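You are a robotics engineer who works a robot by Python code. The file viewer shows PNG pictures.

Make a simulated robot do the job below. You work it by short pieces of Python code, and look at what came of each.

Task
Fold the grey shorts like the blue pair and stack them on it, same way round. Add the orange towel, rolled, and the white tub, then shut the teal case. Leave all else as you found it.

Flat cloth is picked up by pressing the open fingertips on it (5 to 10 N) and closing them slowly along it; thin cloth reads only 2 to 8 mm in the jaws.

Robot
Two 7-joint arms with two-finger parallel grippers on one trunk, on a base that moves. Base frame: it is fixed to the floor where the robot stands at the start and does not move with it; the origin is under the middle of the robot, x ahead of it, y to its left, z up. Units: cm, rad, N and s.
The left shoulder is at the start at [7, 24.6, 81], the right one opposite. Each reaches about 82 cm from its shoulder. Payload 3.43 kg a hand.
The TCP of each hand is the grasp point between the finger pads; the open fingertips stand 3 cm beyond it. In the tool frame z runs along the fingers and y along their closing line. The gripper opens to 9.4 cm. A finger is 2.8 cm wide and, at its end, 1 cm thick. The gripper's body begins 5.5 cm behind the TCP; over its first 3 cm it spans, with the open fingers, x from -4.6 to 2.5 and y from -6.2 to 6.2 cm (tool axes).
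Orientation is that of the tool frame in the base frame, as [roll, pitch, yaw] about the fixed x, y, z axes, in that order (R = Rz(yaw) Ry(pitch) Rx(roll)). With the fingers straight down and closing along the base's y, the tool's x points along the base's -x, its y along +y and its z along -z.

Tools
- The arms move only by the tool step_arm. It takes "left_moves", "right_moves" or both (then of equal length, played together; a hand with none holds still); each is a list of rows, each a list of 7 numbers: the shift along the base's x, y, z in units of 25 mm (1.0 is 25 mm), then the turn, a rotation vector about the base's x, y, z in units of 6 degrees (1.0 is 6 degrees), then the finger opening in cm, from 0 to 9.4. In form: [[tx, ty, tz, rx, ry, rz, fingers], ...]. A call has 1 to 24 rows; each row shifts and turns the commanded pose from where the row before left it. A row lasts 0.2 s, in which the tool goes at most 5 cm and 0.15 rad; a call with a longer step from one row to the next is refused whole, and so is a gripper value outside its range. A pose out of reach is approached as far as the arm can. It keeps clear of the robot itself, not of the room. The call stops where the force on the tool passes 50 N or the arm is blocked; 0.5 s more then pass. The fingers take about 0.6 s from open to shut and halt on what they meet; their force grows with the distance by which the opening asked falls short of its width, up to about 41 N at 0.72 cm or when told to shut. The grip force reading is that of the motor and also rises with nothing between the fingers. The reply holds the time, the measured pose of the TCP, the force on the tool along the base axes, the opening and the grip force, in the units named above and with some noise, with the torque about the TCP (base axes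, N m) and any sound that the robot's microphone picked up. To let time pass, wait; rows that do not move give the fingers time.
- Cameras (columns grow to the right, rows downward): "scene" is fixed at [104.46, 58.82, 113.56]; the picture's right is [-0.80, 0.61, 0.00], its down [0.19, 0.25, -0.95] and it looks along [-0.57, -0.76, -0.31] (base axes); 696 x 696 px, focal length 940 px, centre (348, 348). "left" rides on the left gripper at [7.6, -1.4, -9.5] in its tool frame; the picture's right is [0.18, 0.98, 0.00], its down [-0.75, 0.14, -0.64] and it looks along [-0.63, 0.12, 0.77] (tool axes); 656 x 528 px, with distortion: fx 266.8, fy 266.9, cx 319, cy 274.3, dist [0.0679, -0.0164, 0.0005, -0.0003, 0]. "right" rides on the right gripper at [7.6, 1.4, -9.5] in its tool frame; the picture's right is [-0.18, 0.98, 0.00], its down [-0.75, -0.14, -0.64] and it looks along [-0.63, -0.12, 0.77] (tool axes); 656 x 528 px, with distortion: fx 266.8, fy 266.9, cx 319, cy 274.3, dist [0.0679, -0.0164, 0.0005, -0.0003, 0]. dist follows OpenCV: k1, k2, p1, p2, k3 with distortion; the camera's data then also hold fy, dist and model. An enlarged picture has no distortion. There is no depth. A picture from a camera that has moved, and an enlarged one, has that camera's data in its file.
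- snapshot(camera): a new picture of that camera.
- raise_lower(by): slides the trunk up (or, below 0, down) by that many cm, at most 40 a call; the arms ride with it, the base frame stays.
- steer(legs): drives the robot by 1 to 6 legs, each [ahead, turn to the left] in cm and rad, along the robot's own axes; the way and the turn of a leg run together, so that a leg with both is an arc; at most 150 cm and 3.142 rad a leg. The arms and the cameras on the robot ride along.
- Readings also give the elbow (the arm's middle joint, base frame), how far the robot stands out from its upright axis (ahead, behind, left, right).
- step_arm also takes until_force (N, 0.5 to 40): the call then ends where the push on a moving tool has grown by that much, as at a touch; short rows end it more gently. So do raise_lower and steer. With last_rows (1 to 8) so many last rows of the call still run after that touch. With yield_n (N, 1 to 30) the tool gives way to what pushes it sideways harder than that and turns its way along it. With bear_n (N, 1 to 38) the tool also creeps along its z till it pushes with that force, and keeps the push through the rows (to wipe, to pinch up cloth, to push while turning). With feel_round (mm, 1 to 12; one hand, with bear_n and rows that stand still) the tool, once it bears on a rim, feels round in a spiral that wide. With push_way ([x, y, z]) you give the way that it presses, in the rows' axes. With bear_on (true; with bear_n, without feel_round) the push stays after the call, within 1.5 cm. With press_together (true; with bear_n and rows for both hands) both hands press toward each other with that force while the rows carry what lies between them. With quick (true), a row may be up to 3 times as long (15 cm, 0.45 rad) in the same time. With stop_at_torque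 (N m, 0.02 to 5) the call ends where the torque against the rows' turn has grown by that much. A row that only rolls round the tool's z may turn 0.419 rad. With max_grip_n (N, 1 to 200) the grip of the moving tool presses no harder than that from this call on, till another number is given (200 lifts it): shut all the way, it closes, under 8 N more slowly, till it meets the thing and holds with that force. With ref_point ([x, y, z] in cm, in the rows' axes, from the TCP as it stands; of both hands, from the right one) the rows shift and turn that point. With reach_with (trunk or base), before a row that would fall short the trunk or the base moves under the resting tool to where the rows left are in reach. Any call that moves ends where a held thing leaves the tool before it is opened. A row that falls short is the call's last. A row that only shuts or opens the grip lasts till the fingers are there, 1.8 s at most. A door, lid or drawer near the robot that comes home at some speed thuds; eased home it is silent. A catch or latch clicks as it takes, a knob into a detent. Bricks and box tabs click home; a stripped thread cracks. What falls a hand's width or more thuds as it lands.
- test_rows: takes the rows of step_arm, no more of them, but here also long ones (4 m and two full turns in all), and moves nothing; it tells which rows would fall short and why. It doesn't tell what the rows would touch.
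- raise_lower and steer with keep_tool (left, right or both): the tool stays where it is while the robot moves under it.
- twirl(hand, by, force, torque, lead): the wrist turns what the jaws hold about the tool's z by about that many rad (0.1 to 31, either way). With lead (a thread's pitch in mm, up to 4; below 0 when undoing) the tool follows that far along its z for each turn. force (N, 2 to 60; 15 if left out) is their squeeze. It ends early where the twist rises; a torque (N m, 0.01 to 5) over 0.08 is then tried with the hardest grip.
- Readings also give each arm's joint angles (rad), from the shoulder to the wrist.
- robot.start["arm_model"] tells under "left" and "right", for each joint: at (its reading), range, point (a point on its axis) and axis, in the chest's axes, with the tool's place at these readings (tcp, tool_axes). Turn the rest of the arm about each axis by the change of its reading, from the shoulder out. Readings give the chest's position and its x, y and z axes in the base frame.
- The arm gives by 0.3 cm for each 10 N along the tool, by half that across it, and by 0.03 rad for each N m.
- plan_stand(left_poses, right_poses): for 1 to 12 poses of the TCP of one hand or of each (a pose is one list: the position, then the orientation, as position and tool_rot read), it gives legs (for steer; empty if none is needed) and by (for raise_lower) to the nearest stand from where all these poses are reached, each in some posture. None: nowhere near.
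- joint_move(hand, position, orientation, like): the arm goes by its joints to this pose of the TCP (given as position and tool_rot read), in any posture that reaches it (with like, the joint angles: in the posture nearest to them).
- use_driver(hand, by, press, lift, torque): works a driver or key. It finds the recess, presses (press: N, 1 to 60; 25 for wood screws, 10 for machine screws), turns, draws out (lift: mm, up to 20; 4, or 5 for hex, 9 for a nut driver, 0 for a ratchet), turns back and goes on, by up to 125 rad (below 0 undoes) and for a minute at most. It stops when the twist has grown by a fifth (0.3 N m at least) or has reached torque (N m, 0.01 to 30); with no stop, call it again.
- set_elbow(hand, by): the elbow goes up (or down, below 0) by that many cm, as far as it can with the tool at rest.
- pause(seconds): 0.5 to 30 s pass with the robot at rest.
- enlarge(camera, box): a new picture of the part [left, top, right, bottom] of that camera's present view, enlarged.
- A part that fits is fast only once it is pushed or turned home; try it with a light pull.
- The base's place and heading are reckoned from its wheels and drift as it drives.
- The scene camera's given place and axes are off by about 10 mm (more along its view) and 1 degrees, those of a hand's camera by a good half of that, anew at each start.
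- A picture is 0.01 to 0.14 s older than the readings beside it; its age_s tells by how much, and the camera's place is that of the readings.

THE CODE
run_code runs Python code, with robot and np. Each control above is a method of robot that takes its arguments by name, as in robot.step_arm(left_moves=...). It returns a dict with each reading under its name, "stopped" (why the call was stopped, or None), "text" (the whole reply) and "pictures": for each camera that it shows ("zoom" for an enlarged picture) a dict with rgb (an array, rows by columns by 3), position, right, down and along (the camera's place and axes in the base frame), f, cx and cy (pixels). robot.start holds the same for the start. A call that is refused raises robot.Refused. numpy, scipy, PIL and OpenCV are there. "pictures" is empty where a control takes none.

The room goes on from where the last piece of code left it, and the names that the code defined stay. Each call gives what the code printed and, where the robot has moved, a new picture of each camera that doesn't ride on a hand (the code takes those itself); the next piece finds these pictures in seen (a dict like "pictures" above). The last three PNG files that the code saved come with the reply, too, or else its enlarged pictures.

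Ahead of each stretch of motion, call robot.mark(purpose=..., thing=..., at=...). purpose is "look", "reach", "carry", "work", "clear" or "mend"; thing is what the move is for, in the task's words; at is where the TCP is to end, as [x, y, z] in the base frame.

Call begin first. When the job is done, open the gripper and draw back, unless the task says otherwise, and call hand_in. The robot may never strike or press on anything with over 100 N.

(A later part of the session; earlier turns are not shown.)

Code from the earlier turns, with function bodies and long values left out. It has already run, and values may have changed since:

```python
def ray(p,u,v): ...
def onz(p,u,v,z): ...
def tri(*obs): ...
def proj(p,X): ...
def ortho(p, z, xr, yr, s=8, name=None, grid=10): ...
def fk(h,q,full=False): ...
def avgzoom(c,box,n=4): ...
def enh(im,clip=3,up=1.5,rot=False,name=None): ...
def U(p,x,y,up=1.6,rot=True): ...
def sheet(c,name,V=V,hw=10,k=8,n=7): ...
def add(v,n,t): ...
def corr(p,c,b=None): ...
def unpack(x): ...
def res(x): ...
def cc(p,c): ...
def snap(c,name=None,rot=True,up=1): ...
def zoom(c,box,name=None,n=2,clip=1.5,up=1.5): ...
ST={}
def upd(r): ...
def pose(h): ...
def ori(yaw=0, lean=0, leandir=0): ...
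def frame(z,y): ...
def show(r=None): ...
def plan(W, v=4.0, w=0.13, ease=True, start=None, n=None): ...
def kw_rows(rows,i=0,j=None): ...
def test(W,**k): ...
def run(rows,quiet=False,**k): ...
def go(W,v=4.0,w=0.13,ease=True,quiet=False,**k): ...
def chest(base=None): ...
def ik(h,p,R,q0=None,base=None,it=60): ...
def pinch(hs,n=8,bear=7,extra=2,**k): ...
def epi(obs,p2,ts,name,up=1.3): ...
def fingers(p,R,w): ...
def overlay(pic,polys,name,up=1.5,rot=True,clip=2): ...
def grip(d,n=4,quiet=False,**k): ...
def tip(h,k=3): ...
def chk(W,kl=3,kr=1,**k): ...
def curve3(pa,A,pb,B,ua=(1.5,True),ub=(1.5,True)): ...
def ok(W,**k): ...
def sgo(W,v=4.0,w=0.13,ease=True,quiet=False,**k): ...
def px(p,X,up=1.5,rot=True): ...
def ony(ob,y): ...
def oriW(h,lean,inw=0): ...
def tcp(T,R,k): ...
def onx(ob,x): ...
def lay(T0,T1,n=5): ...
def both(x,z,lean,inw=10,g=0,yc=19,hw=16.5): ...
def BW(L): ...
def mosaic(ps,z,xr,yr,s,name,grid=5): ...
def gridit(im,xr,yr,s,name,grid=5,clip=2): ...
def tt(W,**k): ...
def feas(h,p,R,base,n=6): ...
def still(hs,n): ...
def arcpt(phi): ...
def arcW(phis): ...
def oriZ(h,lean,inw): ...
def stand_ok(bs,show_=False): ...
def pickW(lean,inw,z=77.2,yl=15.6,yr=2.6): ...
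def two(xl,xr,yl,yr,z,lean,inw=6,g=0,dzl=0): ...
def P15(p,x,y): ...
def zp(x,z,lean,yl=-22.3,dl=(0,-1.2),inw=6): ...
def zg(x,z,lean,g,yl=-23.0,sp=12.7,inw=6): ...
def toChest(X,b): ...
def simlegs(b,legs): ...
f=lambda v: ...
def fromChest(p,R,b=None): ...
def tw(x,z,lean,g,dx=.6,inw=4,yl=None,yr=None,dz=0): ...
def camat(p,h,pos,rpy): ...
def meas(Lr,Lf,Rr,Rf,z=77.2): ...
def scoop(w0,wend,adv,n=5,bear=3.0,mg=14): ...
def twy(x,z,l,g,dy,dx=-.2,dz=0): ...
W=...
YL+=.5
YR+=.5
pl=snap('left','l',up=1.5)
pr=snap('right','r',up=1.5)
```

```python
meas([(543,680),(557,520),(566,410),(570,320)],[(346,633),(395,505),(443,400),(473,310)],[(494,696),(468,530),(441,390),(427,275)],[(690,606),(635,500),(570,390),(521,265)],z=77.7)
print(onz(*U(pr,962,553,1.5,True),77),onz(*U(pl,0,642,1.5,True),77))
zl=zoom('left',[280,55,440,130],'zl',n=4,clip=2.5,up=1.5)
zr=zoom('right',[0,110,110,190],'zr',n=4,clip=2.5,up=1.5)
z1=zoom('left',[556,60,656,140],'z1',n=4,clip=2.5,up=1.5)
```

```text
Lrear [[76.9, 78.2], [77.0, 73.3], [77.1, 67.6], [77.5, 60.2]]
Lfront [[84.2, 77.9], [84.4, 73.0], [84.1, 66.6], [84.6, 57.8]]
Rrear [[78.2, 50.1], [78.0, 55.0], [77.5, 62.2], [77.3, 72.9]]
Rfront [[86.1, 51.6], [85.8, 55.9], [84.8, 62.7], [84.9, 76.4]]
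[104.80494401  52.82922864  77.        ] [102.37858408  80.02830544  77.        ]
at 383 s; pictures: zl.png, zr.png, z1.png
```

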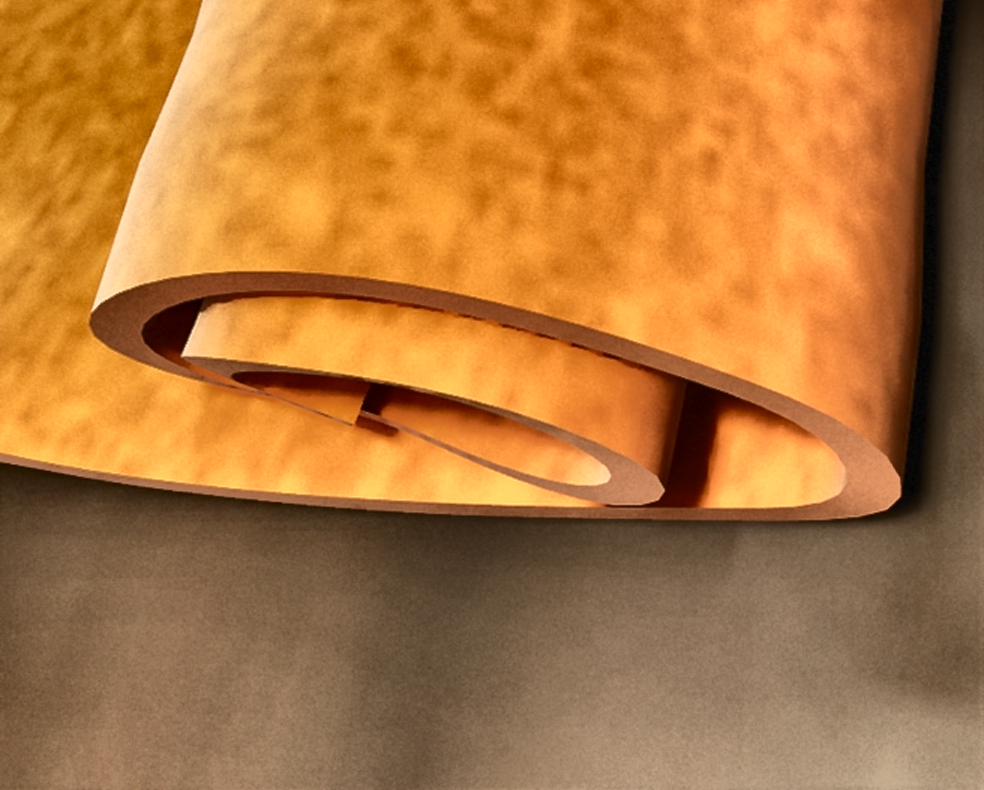

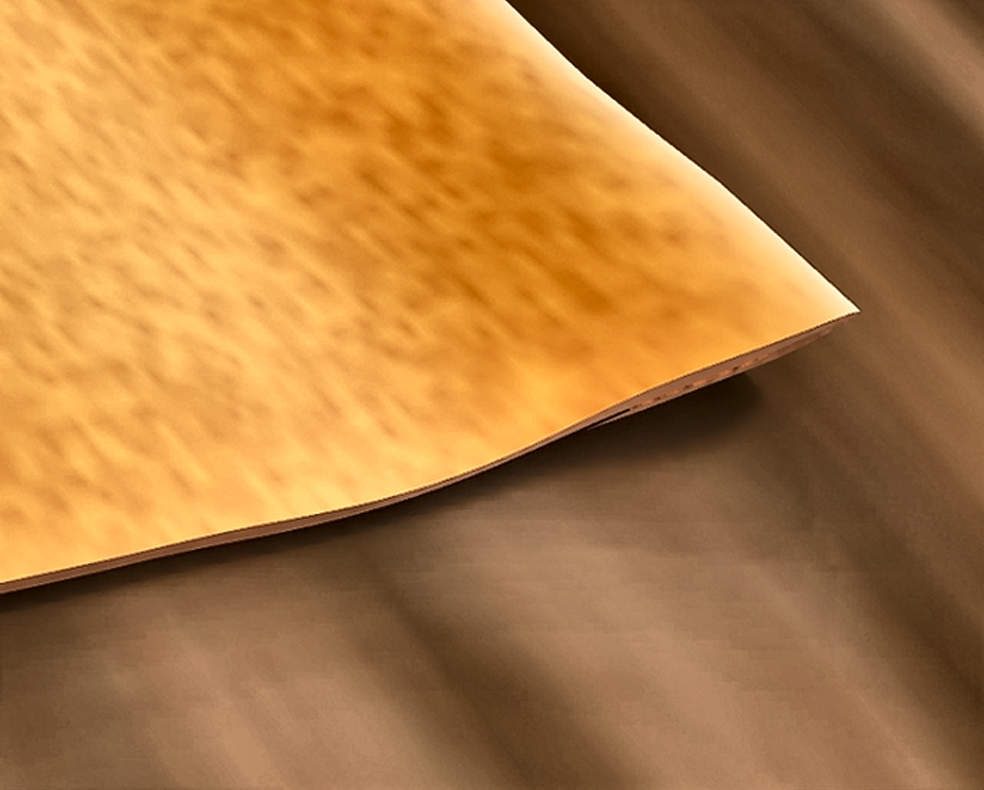

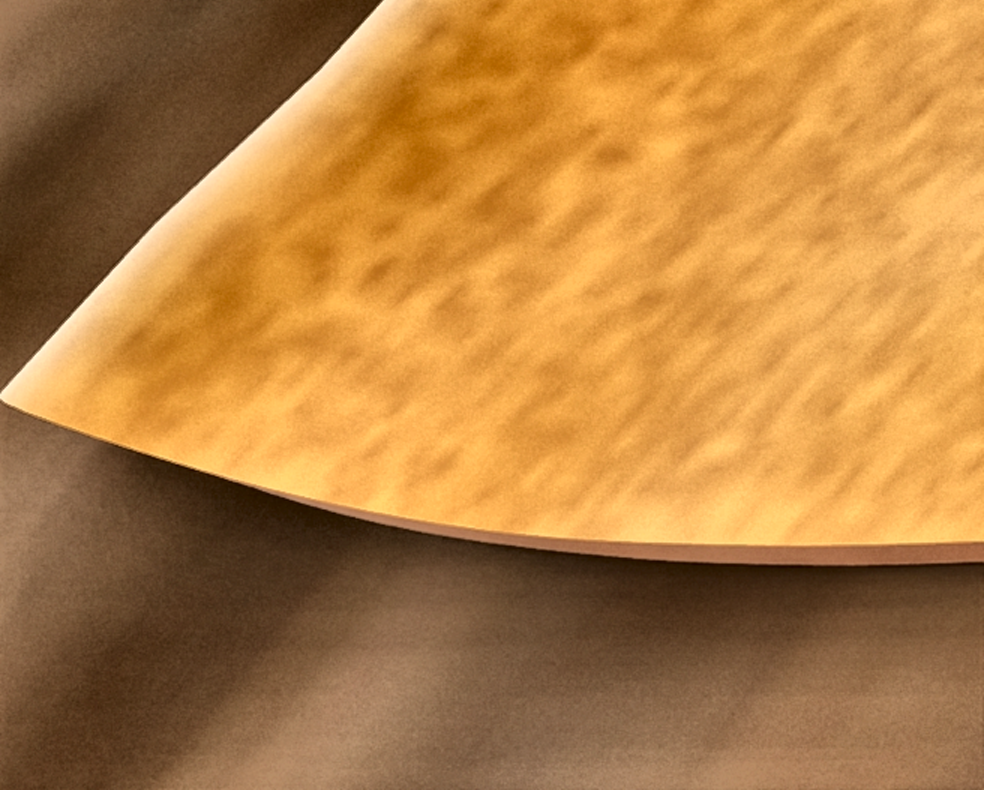

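```python
YL,YR=72.6,57.0
robot.mark(purpose='reach',thing='orange towel',at=[78.6,56.8,80.2])
r=sgo(BW([twy(79.3,79.2,19,6.3,0,dx=-1.0),twy(79.7,77.45,20,6.1,0,dx=-1.0)]),v=2,w=.12,quiet=True)
print(tip('left').round(2),tip('right').round(2),ST['left_ft_force'],ST['right_ft_force'])
robot.mark(purpose='work',thing='orange towel',at=[84,57.5,82])
r=scoop(6.1,2.7,1.9,n=6,mg=20,bear=4.5)
print(tip('left').round(2),tip('right').round(2))
pl=snap('left','l',up=1.5); pr=snap('right','r',up=1.5)
```

```text
[78.7  72.58 77.52] [79.66 57.02 77.48] [-1.8, -1.3, 4.3] [-1.1, 1.2, -0.3]
t=388.3 stop=None base=[35.01, 56.6, 0.028] chest z=107.91
 left: p=[79.47, 72.84, 80.44] rot=[2.787, 0.068, 1.546] F=[-2.5, -2.4, 3.1] w=0.82 gf=18.4 q=[2.44, 0.155, 0.305, 2.211, -1.836, -0.318, 0.436] el=[62.2, 85.2, 128.1]
 right: p=[80.73, 56.85, 80.04] rot=[-2.784, 0.063, -1.55] F=[-0.8, 0.6, 5.5] w=1.39 gf=18.3 q=[1.993, 0.195, 0.887, 1.927, -1.515, -1.012, 0.511] el=[70.0, 29.1, 118.0]
 >> left joints allow a turn about the tool's z of: [4.538, -2.793]
 >> right joints allow a turn about the tool's z of: [2.443, -3.491]
[80.51 72.62 77.63] [81.78 57.05 77.24]
at 388 s; pictures: scene, l.png, r.png
```

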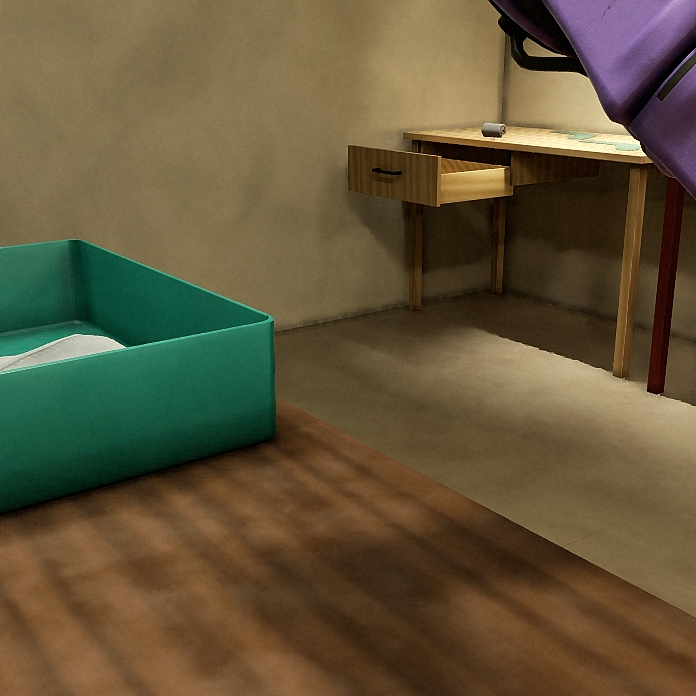

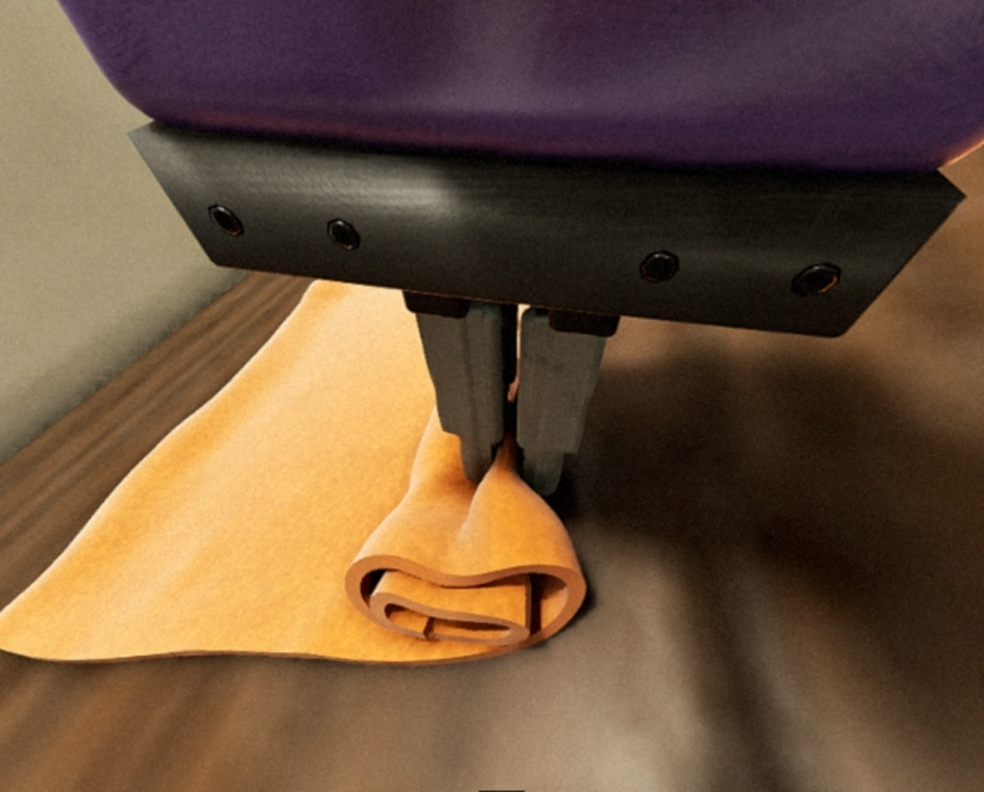

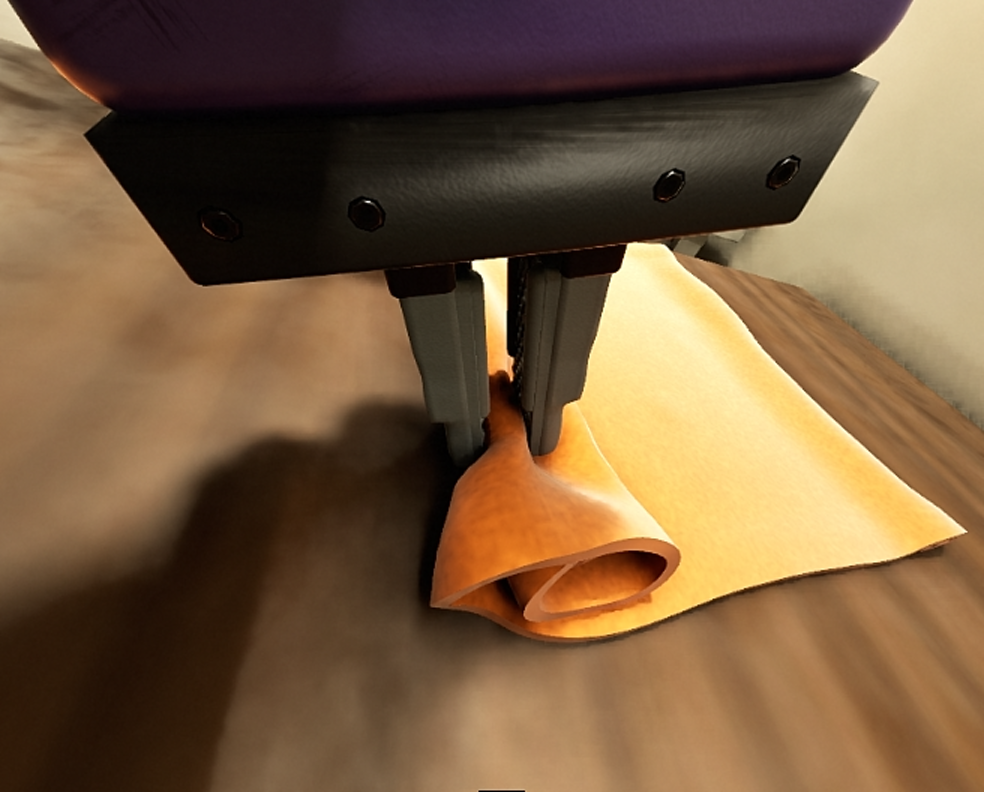

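```python
W=BW([twy(82.2,79.2,4,0,.1,dx=-1.25,dz=.3),twy(83.6,80.8,-14,0,.3,dx=-1.3,dz=.15),twy(86.2,81.2,-25,0,.55,dx=-1.3),twy(88.5,80.0,-28,0,.7,dx=-1.3)])
r=sgo(W,v=1.9,w=.13)
YL+=.7;YR+=.7
pl=snap('left','l',up=1.5); pr=snap('right','r',up=1.5)
```

```text
t=390.8 stop=None base=[35.01, 56.6, 0.028] chest z=107.85
 left: p=[88.72, 73.5, 82.56] rot=[-2.653, 0.061, 1.602] F=[0.9, -0.4, 0.5] w=0.73 gf=28.5 q=[1.866, 0.216, 0.648, 1.052, 0.024, -1.782, -0.627] el=[69.6, 86.3, 113.9]
 right: p=[89.94, 57.48, 82.36] rot=[2.646, 0.063, -1.609] F=[-0.4, 0.0, 1.6] w=1.16 gf=17.8 q=[1.562, -0.126, 1.08, 0.539, -0.098, -2.068, -0.239] el=[71.0, 38.8, 106.2]
 >> left joints allow a turn about the tool's z of: [3.316, -4.014]
 >> right joints allow a turn about the tool's z of: [3.491, -2.967]
at 391 s; pictures: scene, l.png, r.png
```

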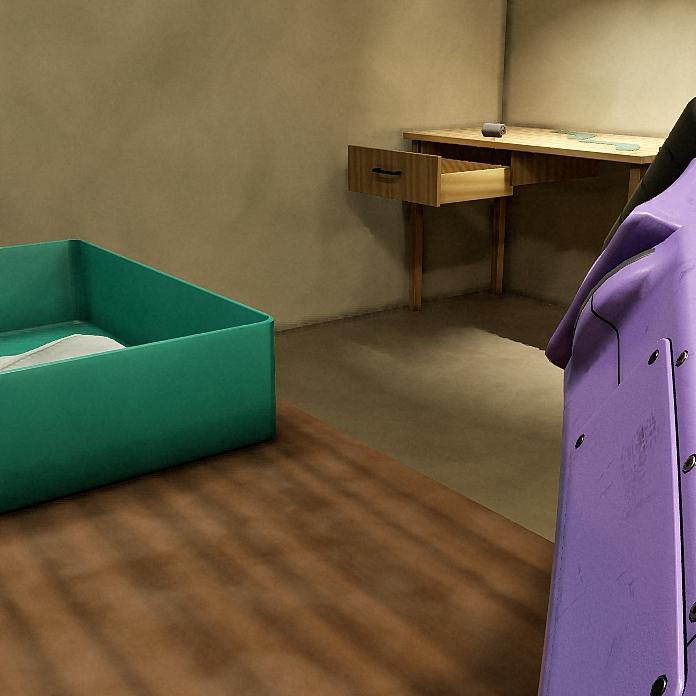

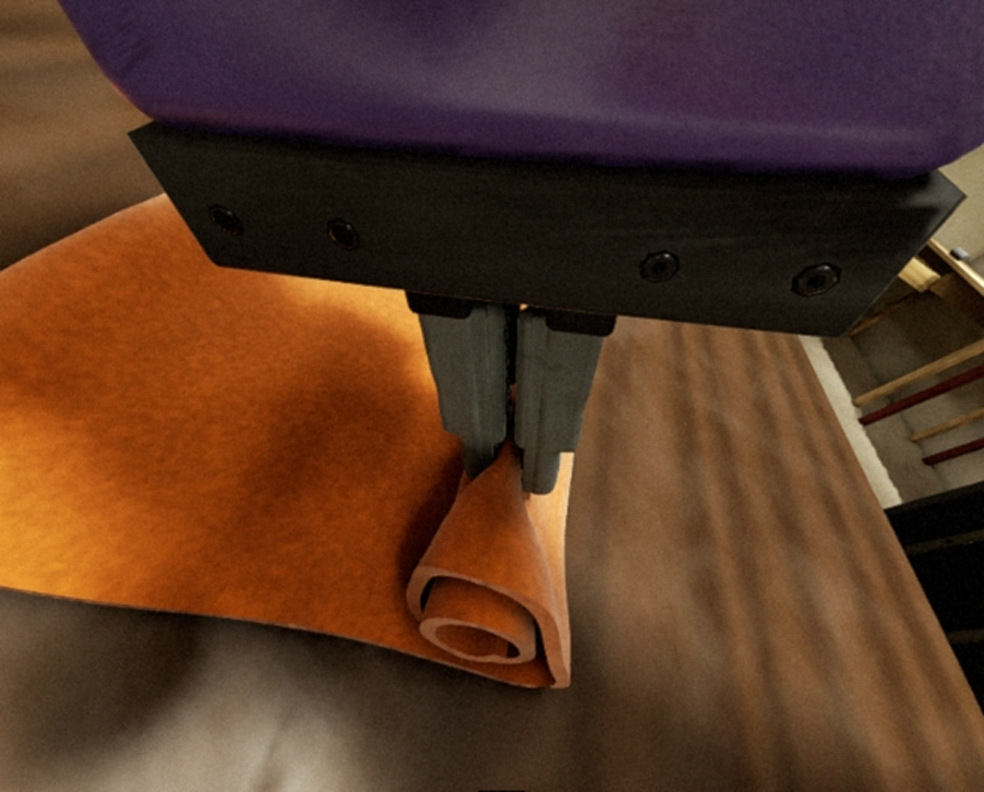

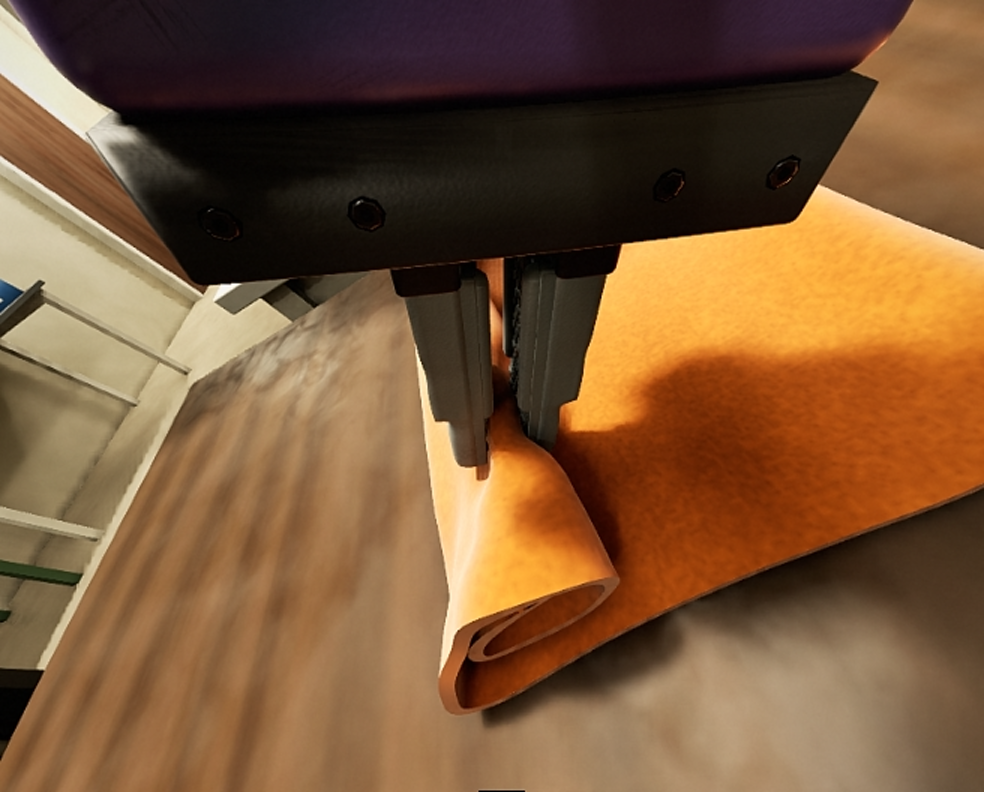

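```python
zl=zoom('left',[250,50,410,180],'zl',n=4,clip=2.5,up=1.5)
zr=zoom('right',[220,35,380,165],'zr',n=4,clip=2.5,up=1.5)
```

```text
at 391 s; pictures: zl.png, zr.png
```

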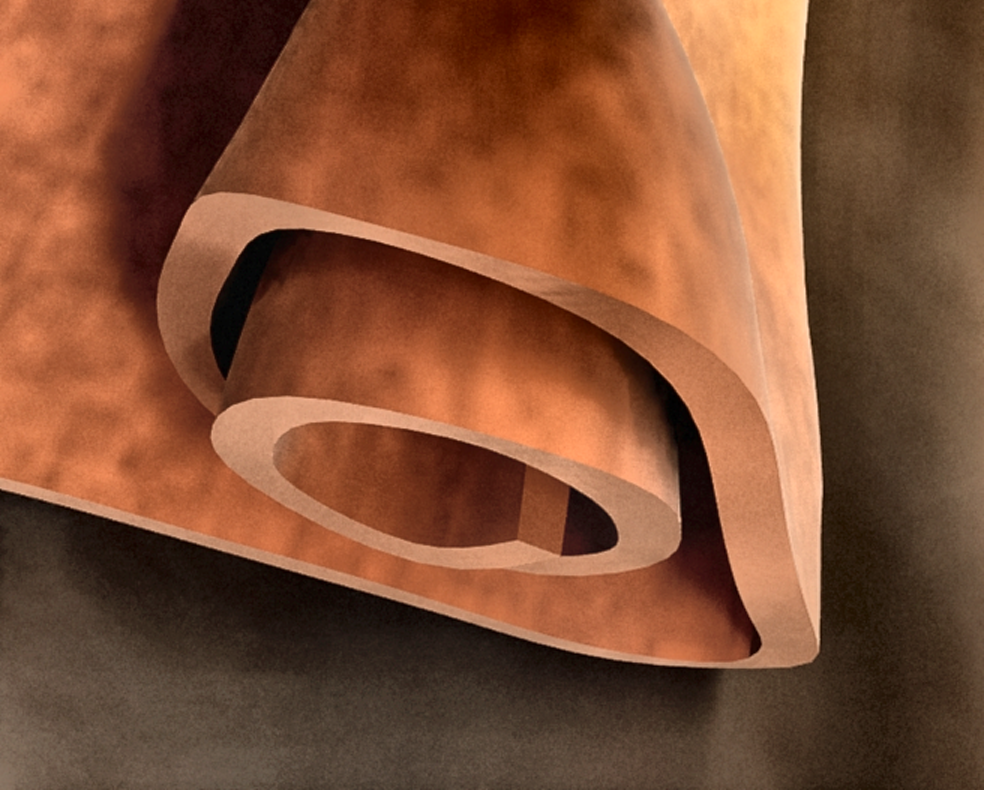

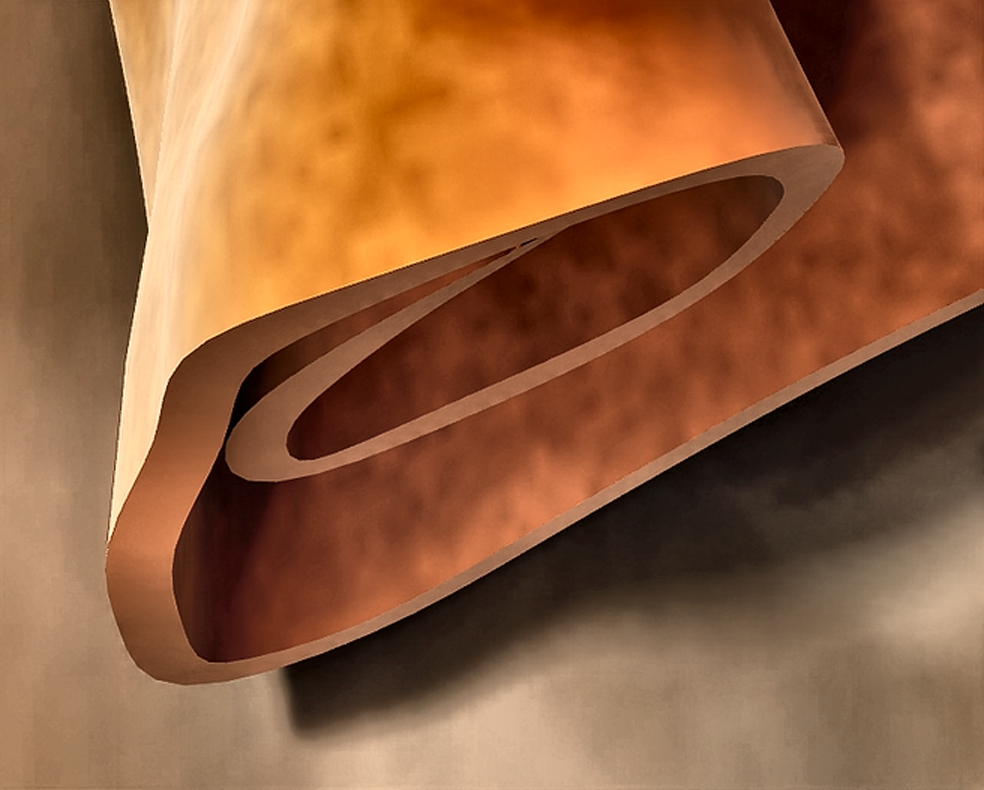

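```python
r=sgo(BW([twy(90.0,79.6,-23,0,0,dx=-1.1)]),v=1.0,w=.13,quiet=True)
r=grip({'left':3.0,'right':3.0},3,max_grip_n=200,quiet=True)
robot.mark(purpose='reach',thing='orange towel',at=[85.3,57.5,85])
r=sgo(BW([twy(90.6,81.6,-17,4,0,dx=-1.1),twy(89,82.8,2,5.6,0,dx=-1.1),twy(86.5,82.2,22,7.0,0,dx=-1.1)]),v=2.5,w=.14)
pl=snap('left','l',up=1.5); pr=snap('right','r',up=1.5)
```

```text
t=395.1 stop=None base=[35.01, 56.6, 0.028] chest z=107.87
 left: p=[84.22, 73.54, 85.01] rot=[2.749, 0.068, 1.543] F=[-1.8, -0.9, 1.5] w=7.1 gf=0.0 q=[2.538, 0.134, 0.276, 2.103, -1.223, -0.265, -0.204] el=[60.2, 84.6, 130.0]
 right: p=[85.37, 57.46, 85.02] rot=[-2.758, 0.068, -1.545] F=[-0.9, 0.9, -0.7] w=7.06 gf=0.0 q=[2.152, 0.136, 0.836, 1.813, -1.286, -0.909, 0.279] el=[68.2, 30.7, 122.1]
 >> left joints allow a turn about the tool's z of: [2.967, -5.061]
 >> right joints allow a turn about the tool's z of: [2.967, -3.316]
at 395 s; pictures: scene, l.png, r.png
```

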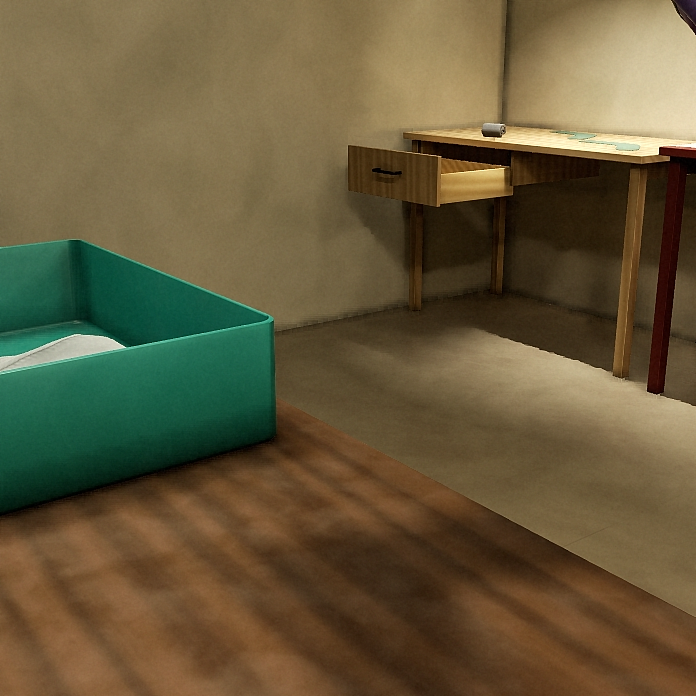

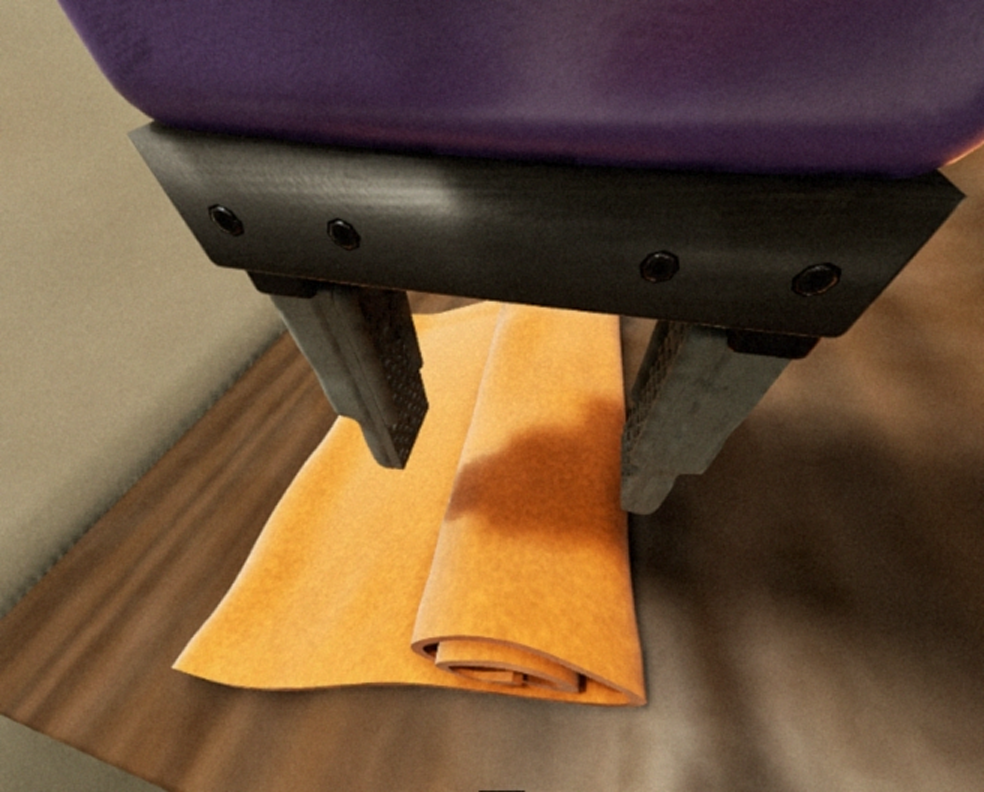

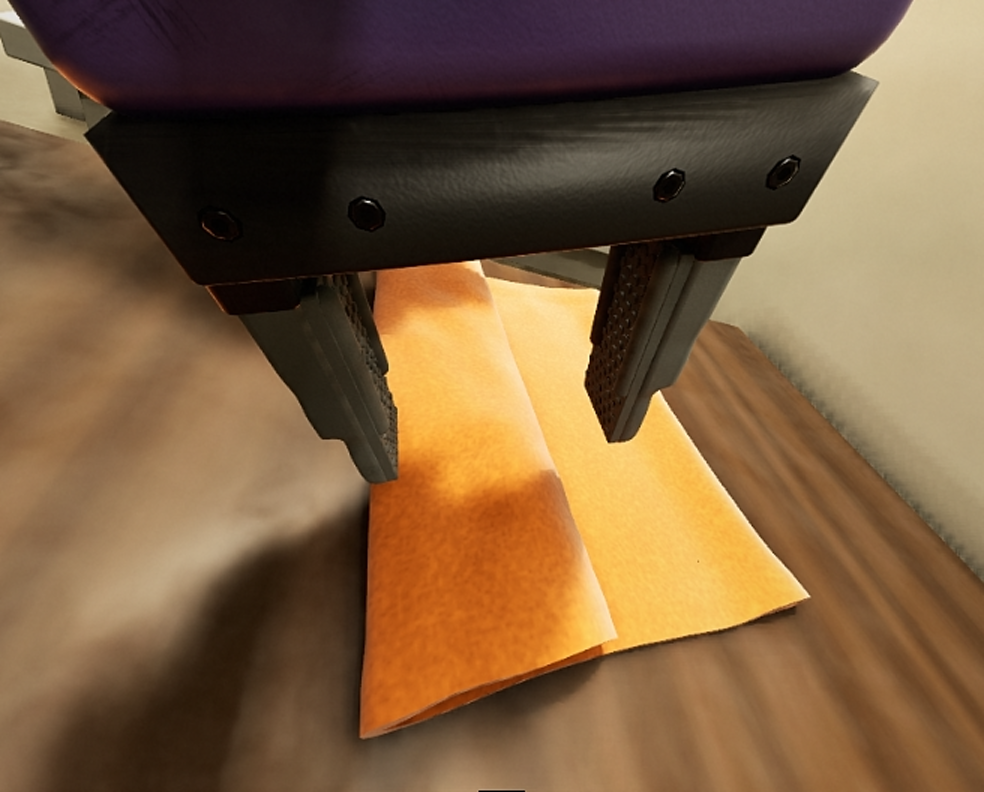

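```python
meas([(646,703),(632,550),(624,410),(618,330)],[(412,645),(445,510),(480,390),(503,315)],[(361,737),(368,560),(372,480),(376,285)],[(618,638),(565,500),(520,380),(482,270)],z=77.5)
print(onz(*U(pr,810,597,1.5,True),77),onz(*U(pl,172,668,1.5,True),77))
zl=zoom('left',[215,45,395,125],'zl',n=4,clip=2.5,up=1.5)
mosaic([pl,pr],77.3,(74,110),(46,84),20,'ml',grid=2)
```

```text
Lrear [[82.0, 78.8], [82.2, 74.6], [82.3, 67.8], [82.6, 61.5]]
Lfront [[90.3, 78.3], [90.7, 72.9], [90.9, 65.0], [91.0, 57.0]]
Rrear [[83.0, 50.5], [82.9, 55.1], [82.9, 58.2], [82.6, 72.4]]
Rfront [[92.0, 51.9], [91.6, 57.4], [91.2, 65.4], [90.7, 78.0]]
[104.7110737   52.77118315  77.        ] [103.06522396  80.10801936  77.        ]
at 395 s; pictures: zl.png, ml.png
```

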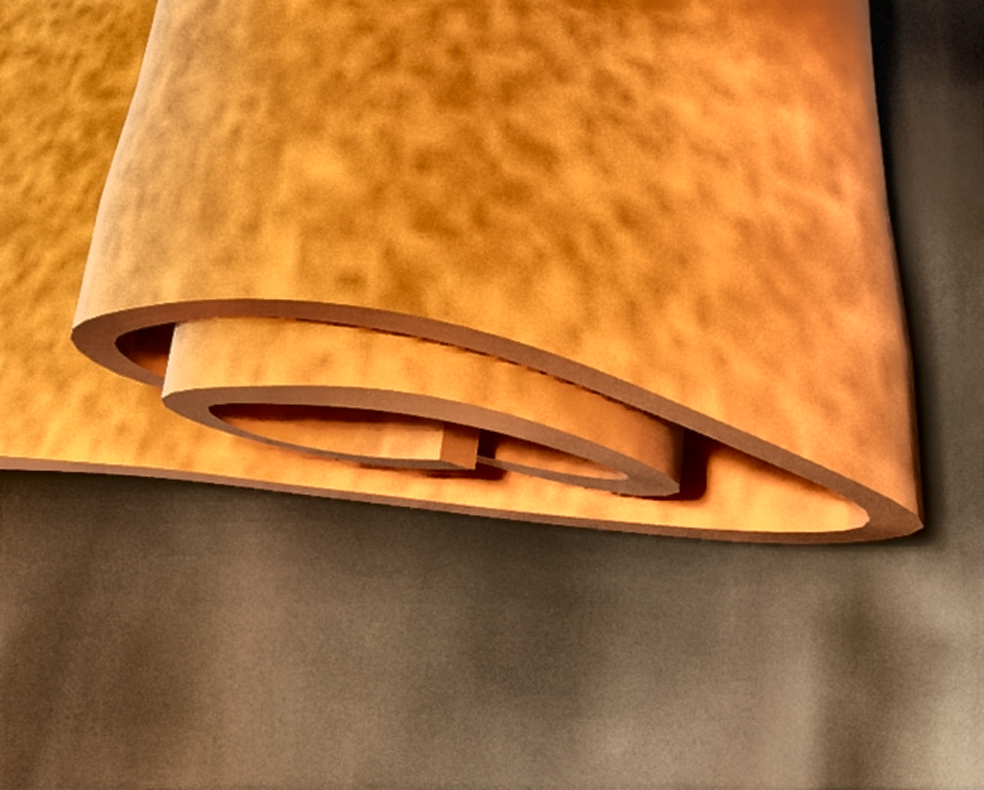

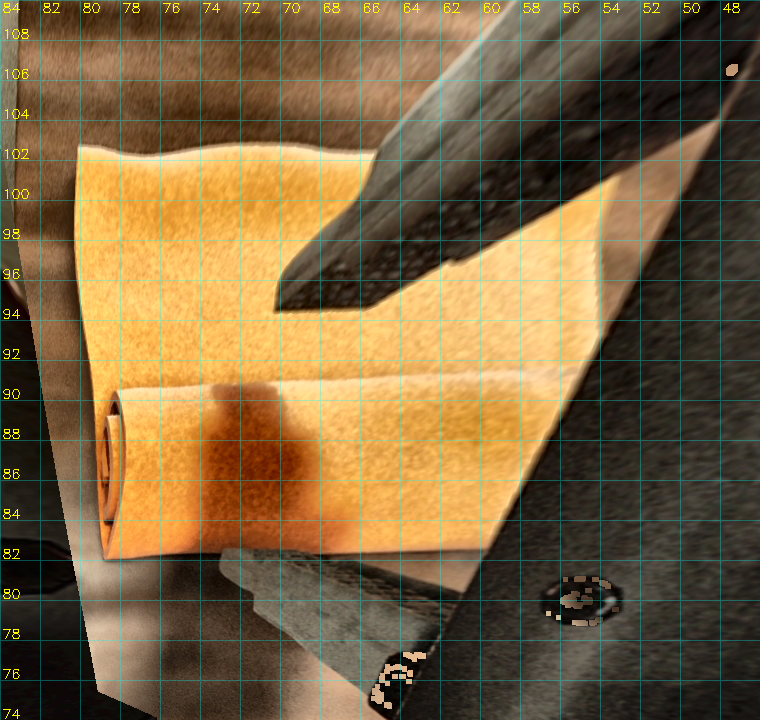

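```python
def intool(h,ob,x):
    p,R=pose(h);o,d=ray(*ob);o=R.inv().apply(o-p);d=R.inv().apply(d);return (o+d*(x-o[0])/d[0]).round(2)
print(ST['right_grip_width'])
for nm,q in dict(tip_in=(398,478),tip_out=(370,480),step_lo=(346,442),step_hi=(322,437),mid=(285,378),base=(243,316),blk1=(222,312),blk2=(207,286),plate=(190,284)).items():
    print(nm,[intool('right',U(pr,*q,1.5,True),x).tolist() for x in (.8,1.4)])
for nm,q in dict(tip_in=(607,440),tip_out=(636,436),step_lo=(655,392),step_hi=(673,385),mid=(705,315),base=(742,260),blk1=(755,256),blk2=(765,227)).items():
    print(nm,[intool('right',U(pr,*q,1.5,True),x).tolist() for x in (.8,1.4)])
for xs,xe in [(89,105),(97,113)]:
    print(tt(BW([twy(87,85,50,9.4,0,dx=-1),twy(xs,85.5,83,9.4,0,dx=-1),twy(xe,85,83,9.4,0,dx=-1)]))[:300])
zr=zoom('right',[380,190,540,350],'zr',n=3,clip=2.5,up=1.5)
```

```text
7.06
tip_in [[0.8, 3.8, 4.3], [1.4, 3.59, 3.18]]
tip_out [[0.8, 4.71, 4.09], [1.4, 4.43, 2.99]]
step_lo [[0.8, 4.79, 1.56], [1.4, 4.51, 0.67]]
step_hi [[0.8, 5.33, 1.11], [1.4, 4.99, 0.27]]
mid [[0.8, 5.3, -1.51], [1.4, 4.97, -2.14]]
base [[0.8, 5.33, -3.43], [1.4, 5.0, -3.9]]
blk1 [[0.8, 5.64, -3.58], [1.4, 5.28, -4.03]]
blk2 [[0.8, 5.58, -4.19], [1.4, 5.23, -4.59]]
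plate [[0.8, 5.82, -4.26], [1.4, 5.45, -4.65]]
tip_in [[0.8, -3.96, 4.06], [1.4, -3.51, 2.96]]
tip_out [[0.8, -5.12, 4.11], [1.4, -4.57, 3.01]]
step_lo [[0.8, -5.03, 1.4], [1.4, -4.49, 0.53]]
step_hi [[0.8, -5.57, 1.16], [1.4, -4.98, 0.3]]
mid [[0.8, -5.41, -1.81], [1.4, -4.84, -2.41]]
base [[0.8, -5.63, -3.44], [1.4, -5.04, -3.9]]
blk1 [[0.8, -5.92, -3.5], [1.4, -5.3, -3.96]]
blk2 [[0.8, -5.75, -4.23], [1.4, -5.15, -4.63]]
every row is in reach
every row is in reach
at 395 s; pictures: scene, zr.png
```

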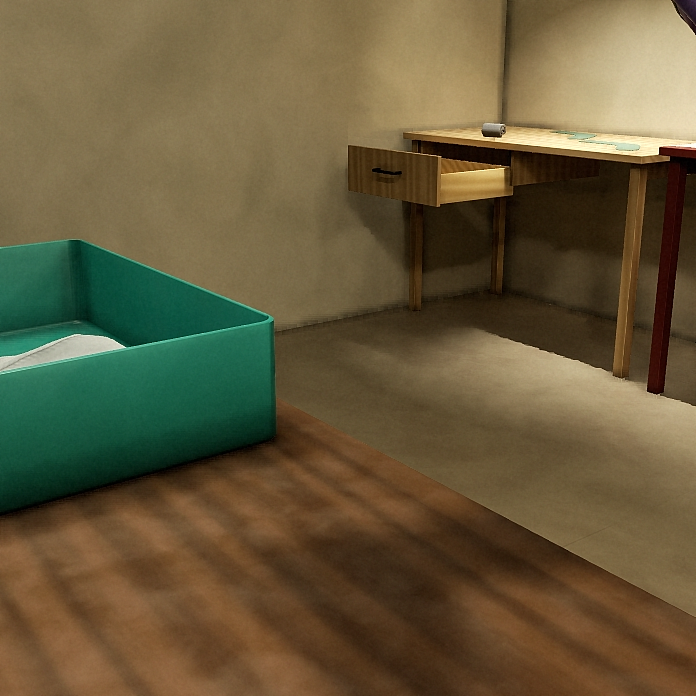

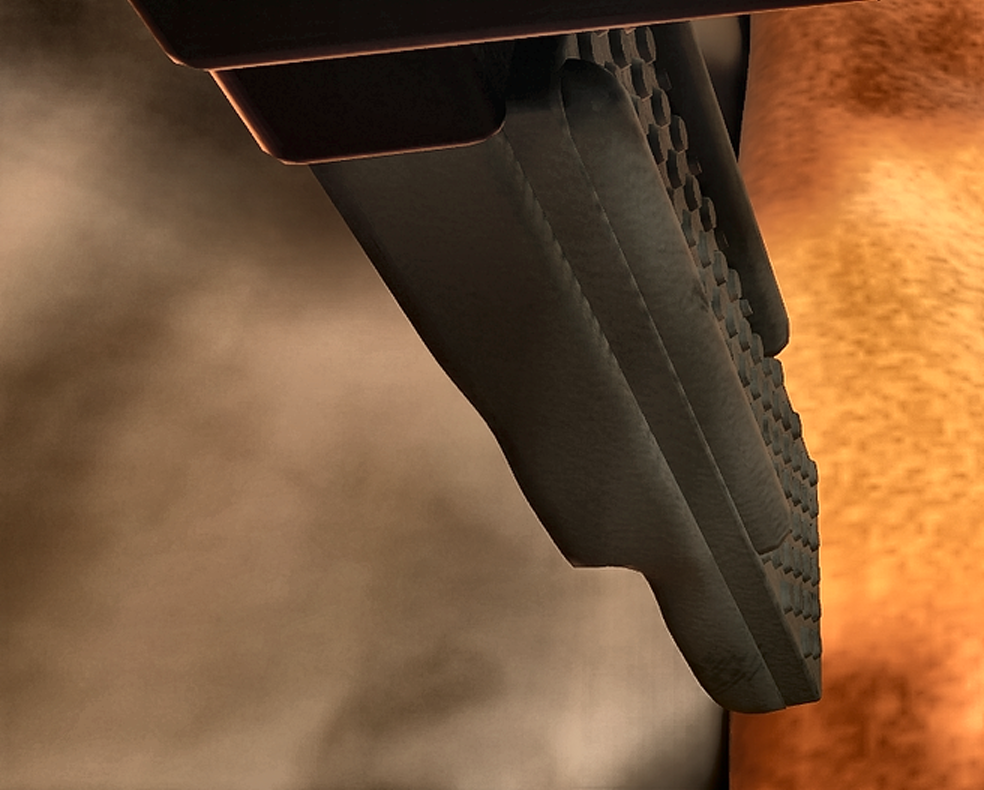

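```python
YL,YR=72.6,57.8
def palm(x,face,c=0,lean=86,dx=-.8,dy=0,dz=0):
    out=[]
    for h,y,ddx,ddz in [('left',YL+dy,dx,dz),('right',YR+dy,0,0)]:
        R=oriW(h,lean,4);a=np.radians(lean)
        out.append((np.array([x+ddx,y,face+ddz+6.17*np.sin(a)-c*np.cos(a)]),R,9.4))
    return tuple(out)
robot.mark(purpose='reach',thing='orange towel',at=[88.5,57.8,86])
r=sgo(BW([twy(88,85.5,50,9,0,dx=-1),palm(88.3,80.6,lean=80),palm(88.5,79.9)]),v=2.5,w=.14)
pl=snap('left','l',up=1.5); pr=snap('right','r',up=1.5)
```

```text
t=398.1 stop=None base=[35.01, 56.6, 0.028] chest z=107.94
 left: p=[87.75, 72.61, 86.09] rot=[1.646, 0.007, 1.508] F=[-4.1, -1.3, 4.5] w=9.41 gf=0.0 q=[1.936, 0.447, 0.48, 2.162, -2.789, -1.826, 1.52] el=[67.2, 93.0, 115.0]
 right: p=[88.52, 57.79, 86.08] rot=[-1.642, 0.005, -1.503] F=[-0.4, 5.1, -1.7] w=9.34 gf=0.0 q=[1.96, -0.185, 0.606, 1.878, -2.173, -1.892, 1.681] el=[69.6, 39.5, 116.4]
 >> left joints allow a turn about the tool's z of: [2.094, -1.571]
 >> right joints allow a turn about the tool's z of: [1.92, -0.698]
at 398 s; pictures: scene, l.png, r.png
```

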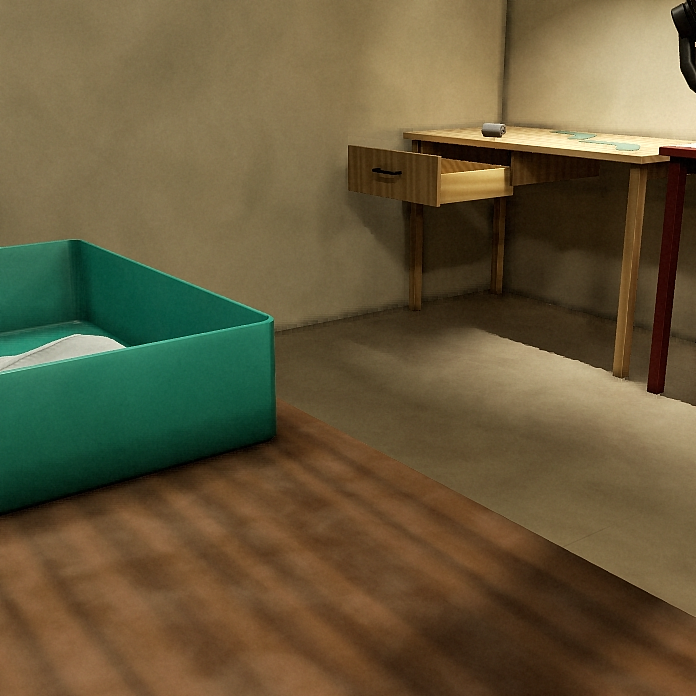

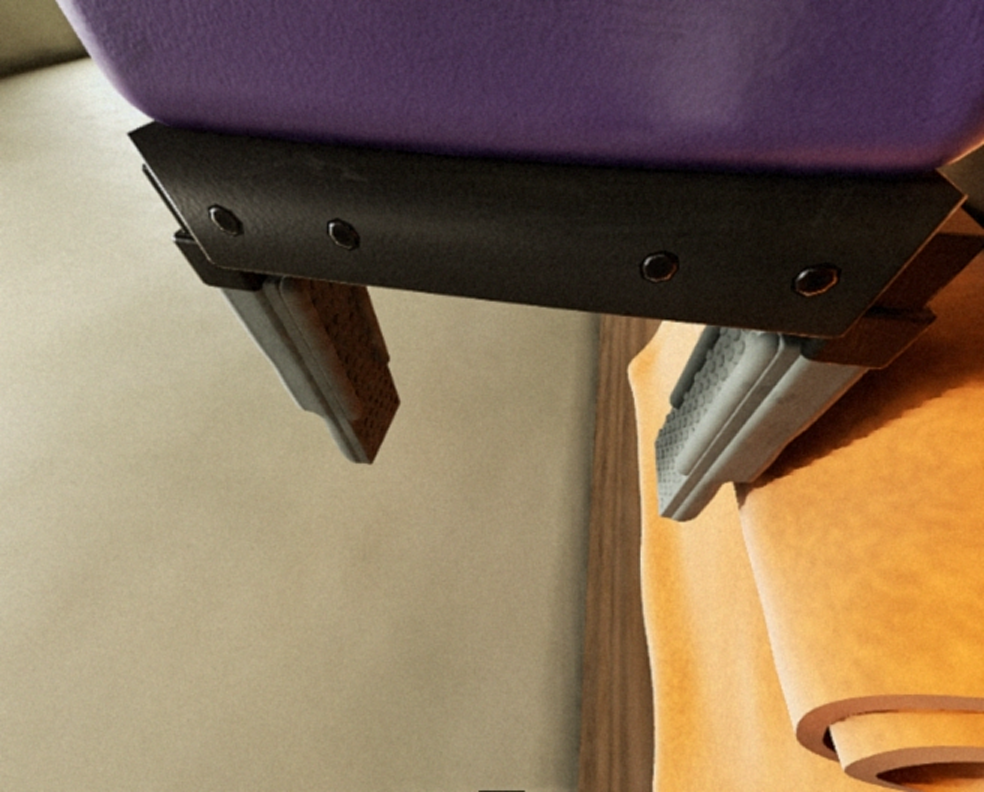

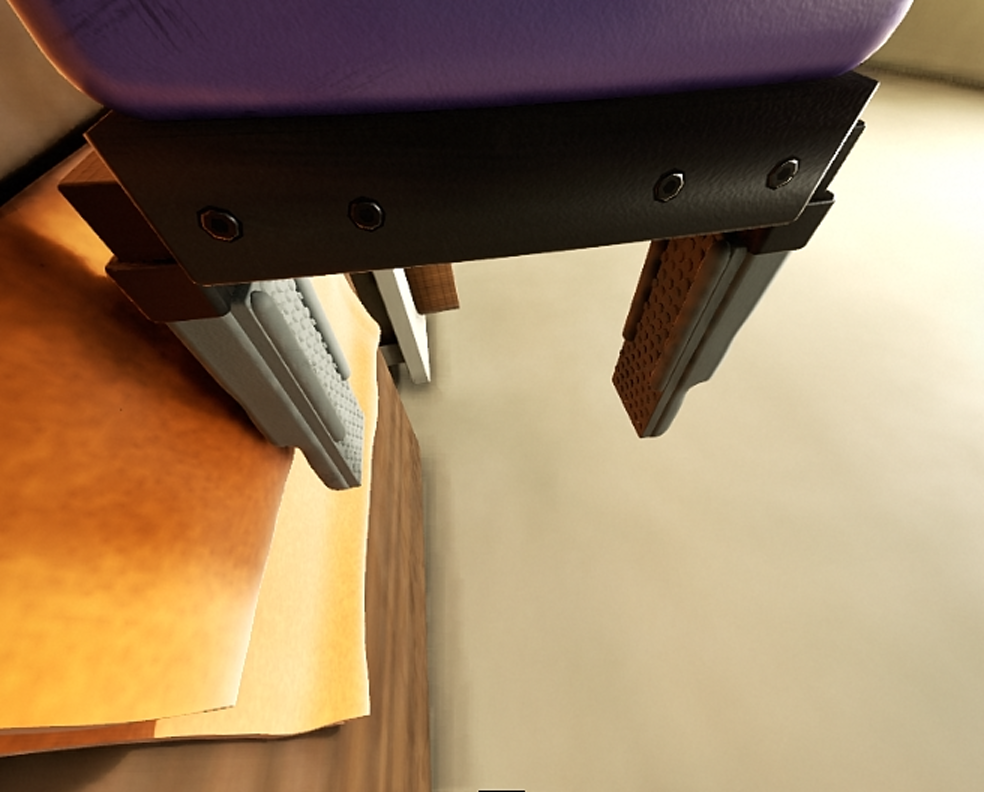

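```python
for q in [(738,505),(765,610),(797,730)]: print('L',[onx(U(pl,*q,1.5,True),x).round(1).tolist() for x in (88,89,90)])
for q in [(290,470),(262,590),(236,700)]: print('R',[onx(U(pr,*q,1.5,True),x).round(1).tolist() for x in (89,90,91)])
print(tri(U(pl,797,738,1.5,True),U(zl,72,332,1.5,True)))
print(tri(U(pl,842,766,1.5,True),U(zl,163,397,1.5,True)))
print(tri(U(pl,950,697,1.5,True),U(zl,300,300,1.5,True)))
```

```text
L [[88.0, 74.4, 80.1], [89.0, 73.8, 79.5], [90.0, 73.1, 78.9]]
L [[88.0, 76.7, 80.0], [89.0, 76.3, 79.4], [90.0, 76.0, 78.8]]
L [[88.0, 78.6, 80.0], [89.0, 78.4, 79.4], [90.0, 78.2, 78.8]]
R [[89.0, 55.9, 80.3], [90.0, 56.6, 79.7], [91.0, 57.3, 79.1]]
R [[89.0, 53.0, 80.2], [90.0, 53.4, 79.7], [91.0, 53.8, 79.1]]
R [[89.0, 51.2, 80.2], [90.0, 51.4, 79.6], [91.0, 51.6, 79.1]]
(array([89.03, 78.59, 79.4 ]), [0.08, 0.08])
(array([87.88, 78.99, 79.48]), [0.07, 0.07])
(array([88.19, 77.5 , 76.84]), [0.11, 0.11])
at 398 s; pictures: none, as the robot has not moved
```

```python
robot.mark(purpose='work',thing='orange towel',at=[103.5,58.4,84.7])
r=sgo(BW([palm(88.5,78.8),palm(96.5,78.9,c=4,dy=.3)]),v=1.2,w=.14)
pl=snap('left','l',up=1.5); pr=snap('right','r',up=1.5)
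```

```text
t=400.4 stop=None base=[35.01, 56.6, 0.028] chest z=107.9
 left: p=[95.62, 72.91, 84.73] rot=[1.641, 0.0, 1.498] F=[-4.3, -1.7, 4.2] w=9.37 gf=0.0 q=[2.004, 0.084, 0.269, 1.873, -2.705, -1.599, 1.773] el=[69.0, 83.4, 117.4]
 right: p=[96.45, 58.14, 84.76] rot=[-1.642, 0.005, -1.504] F=[0.0, 5.3, -1.5] w=9.34 gf=0.2 q=[1.894, -0.222, 0.508, 1.59, -2.327, -1.585, 1.548] el=[69.9, 40.3, 114.3]
 >> left joints allow a turn about the tool's z of: [1.222, -1.396]
 >> right joints allow a turn about the tool's z of: [1.92, -0.524]
at 401 s; pictures: scene, l.png, r.png
```

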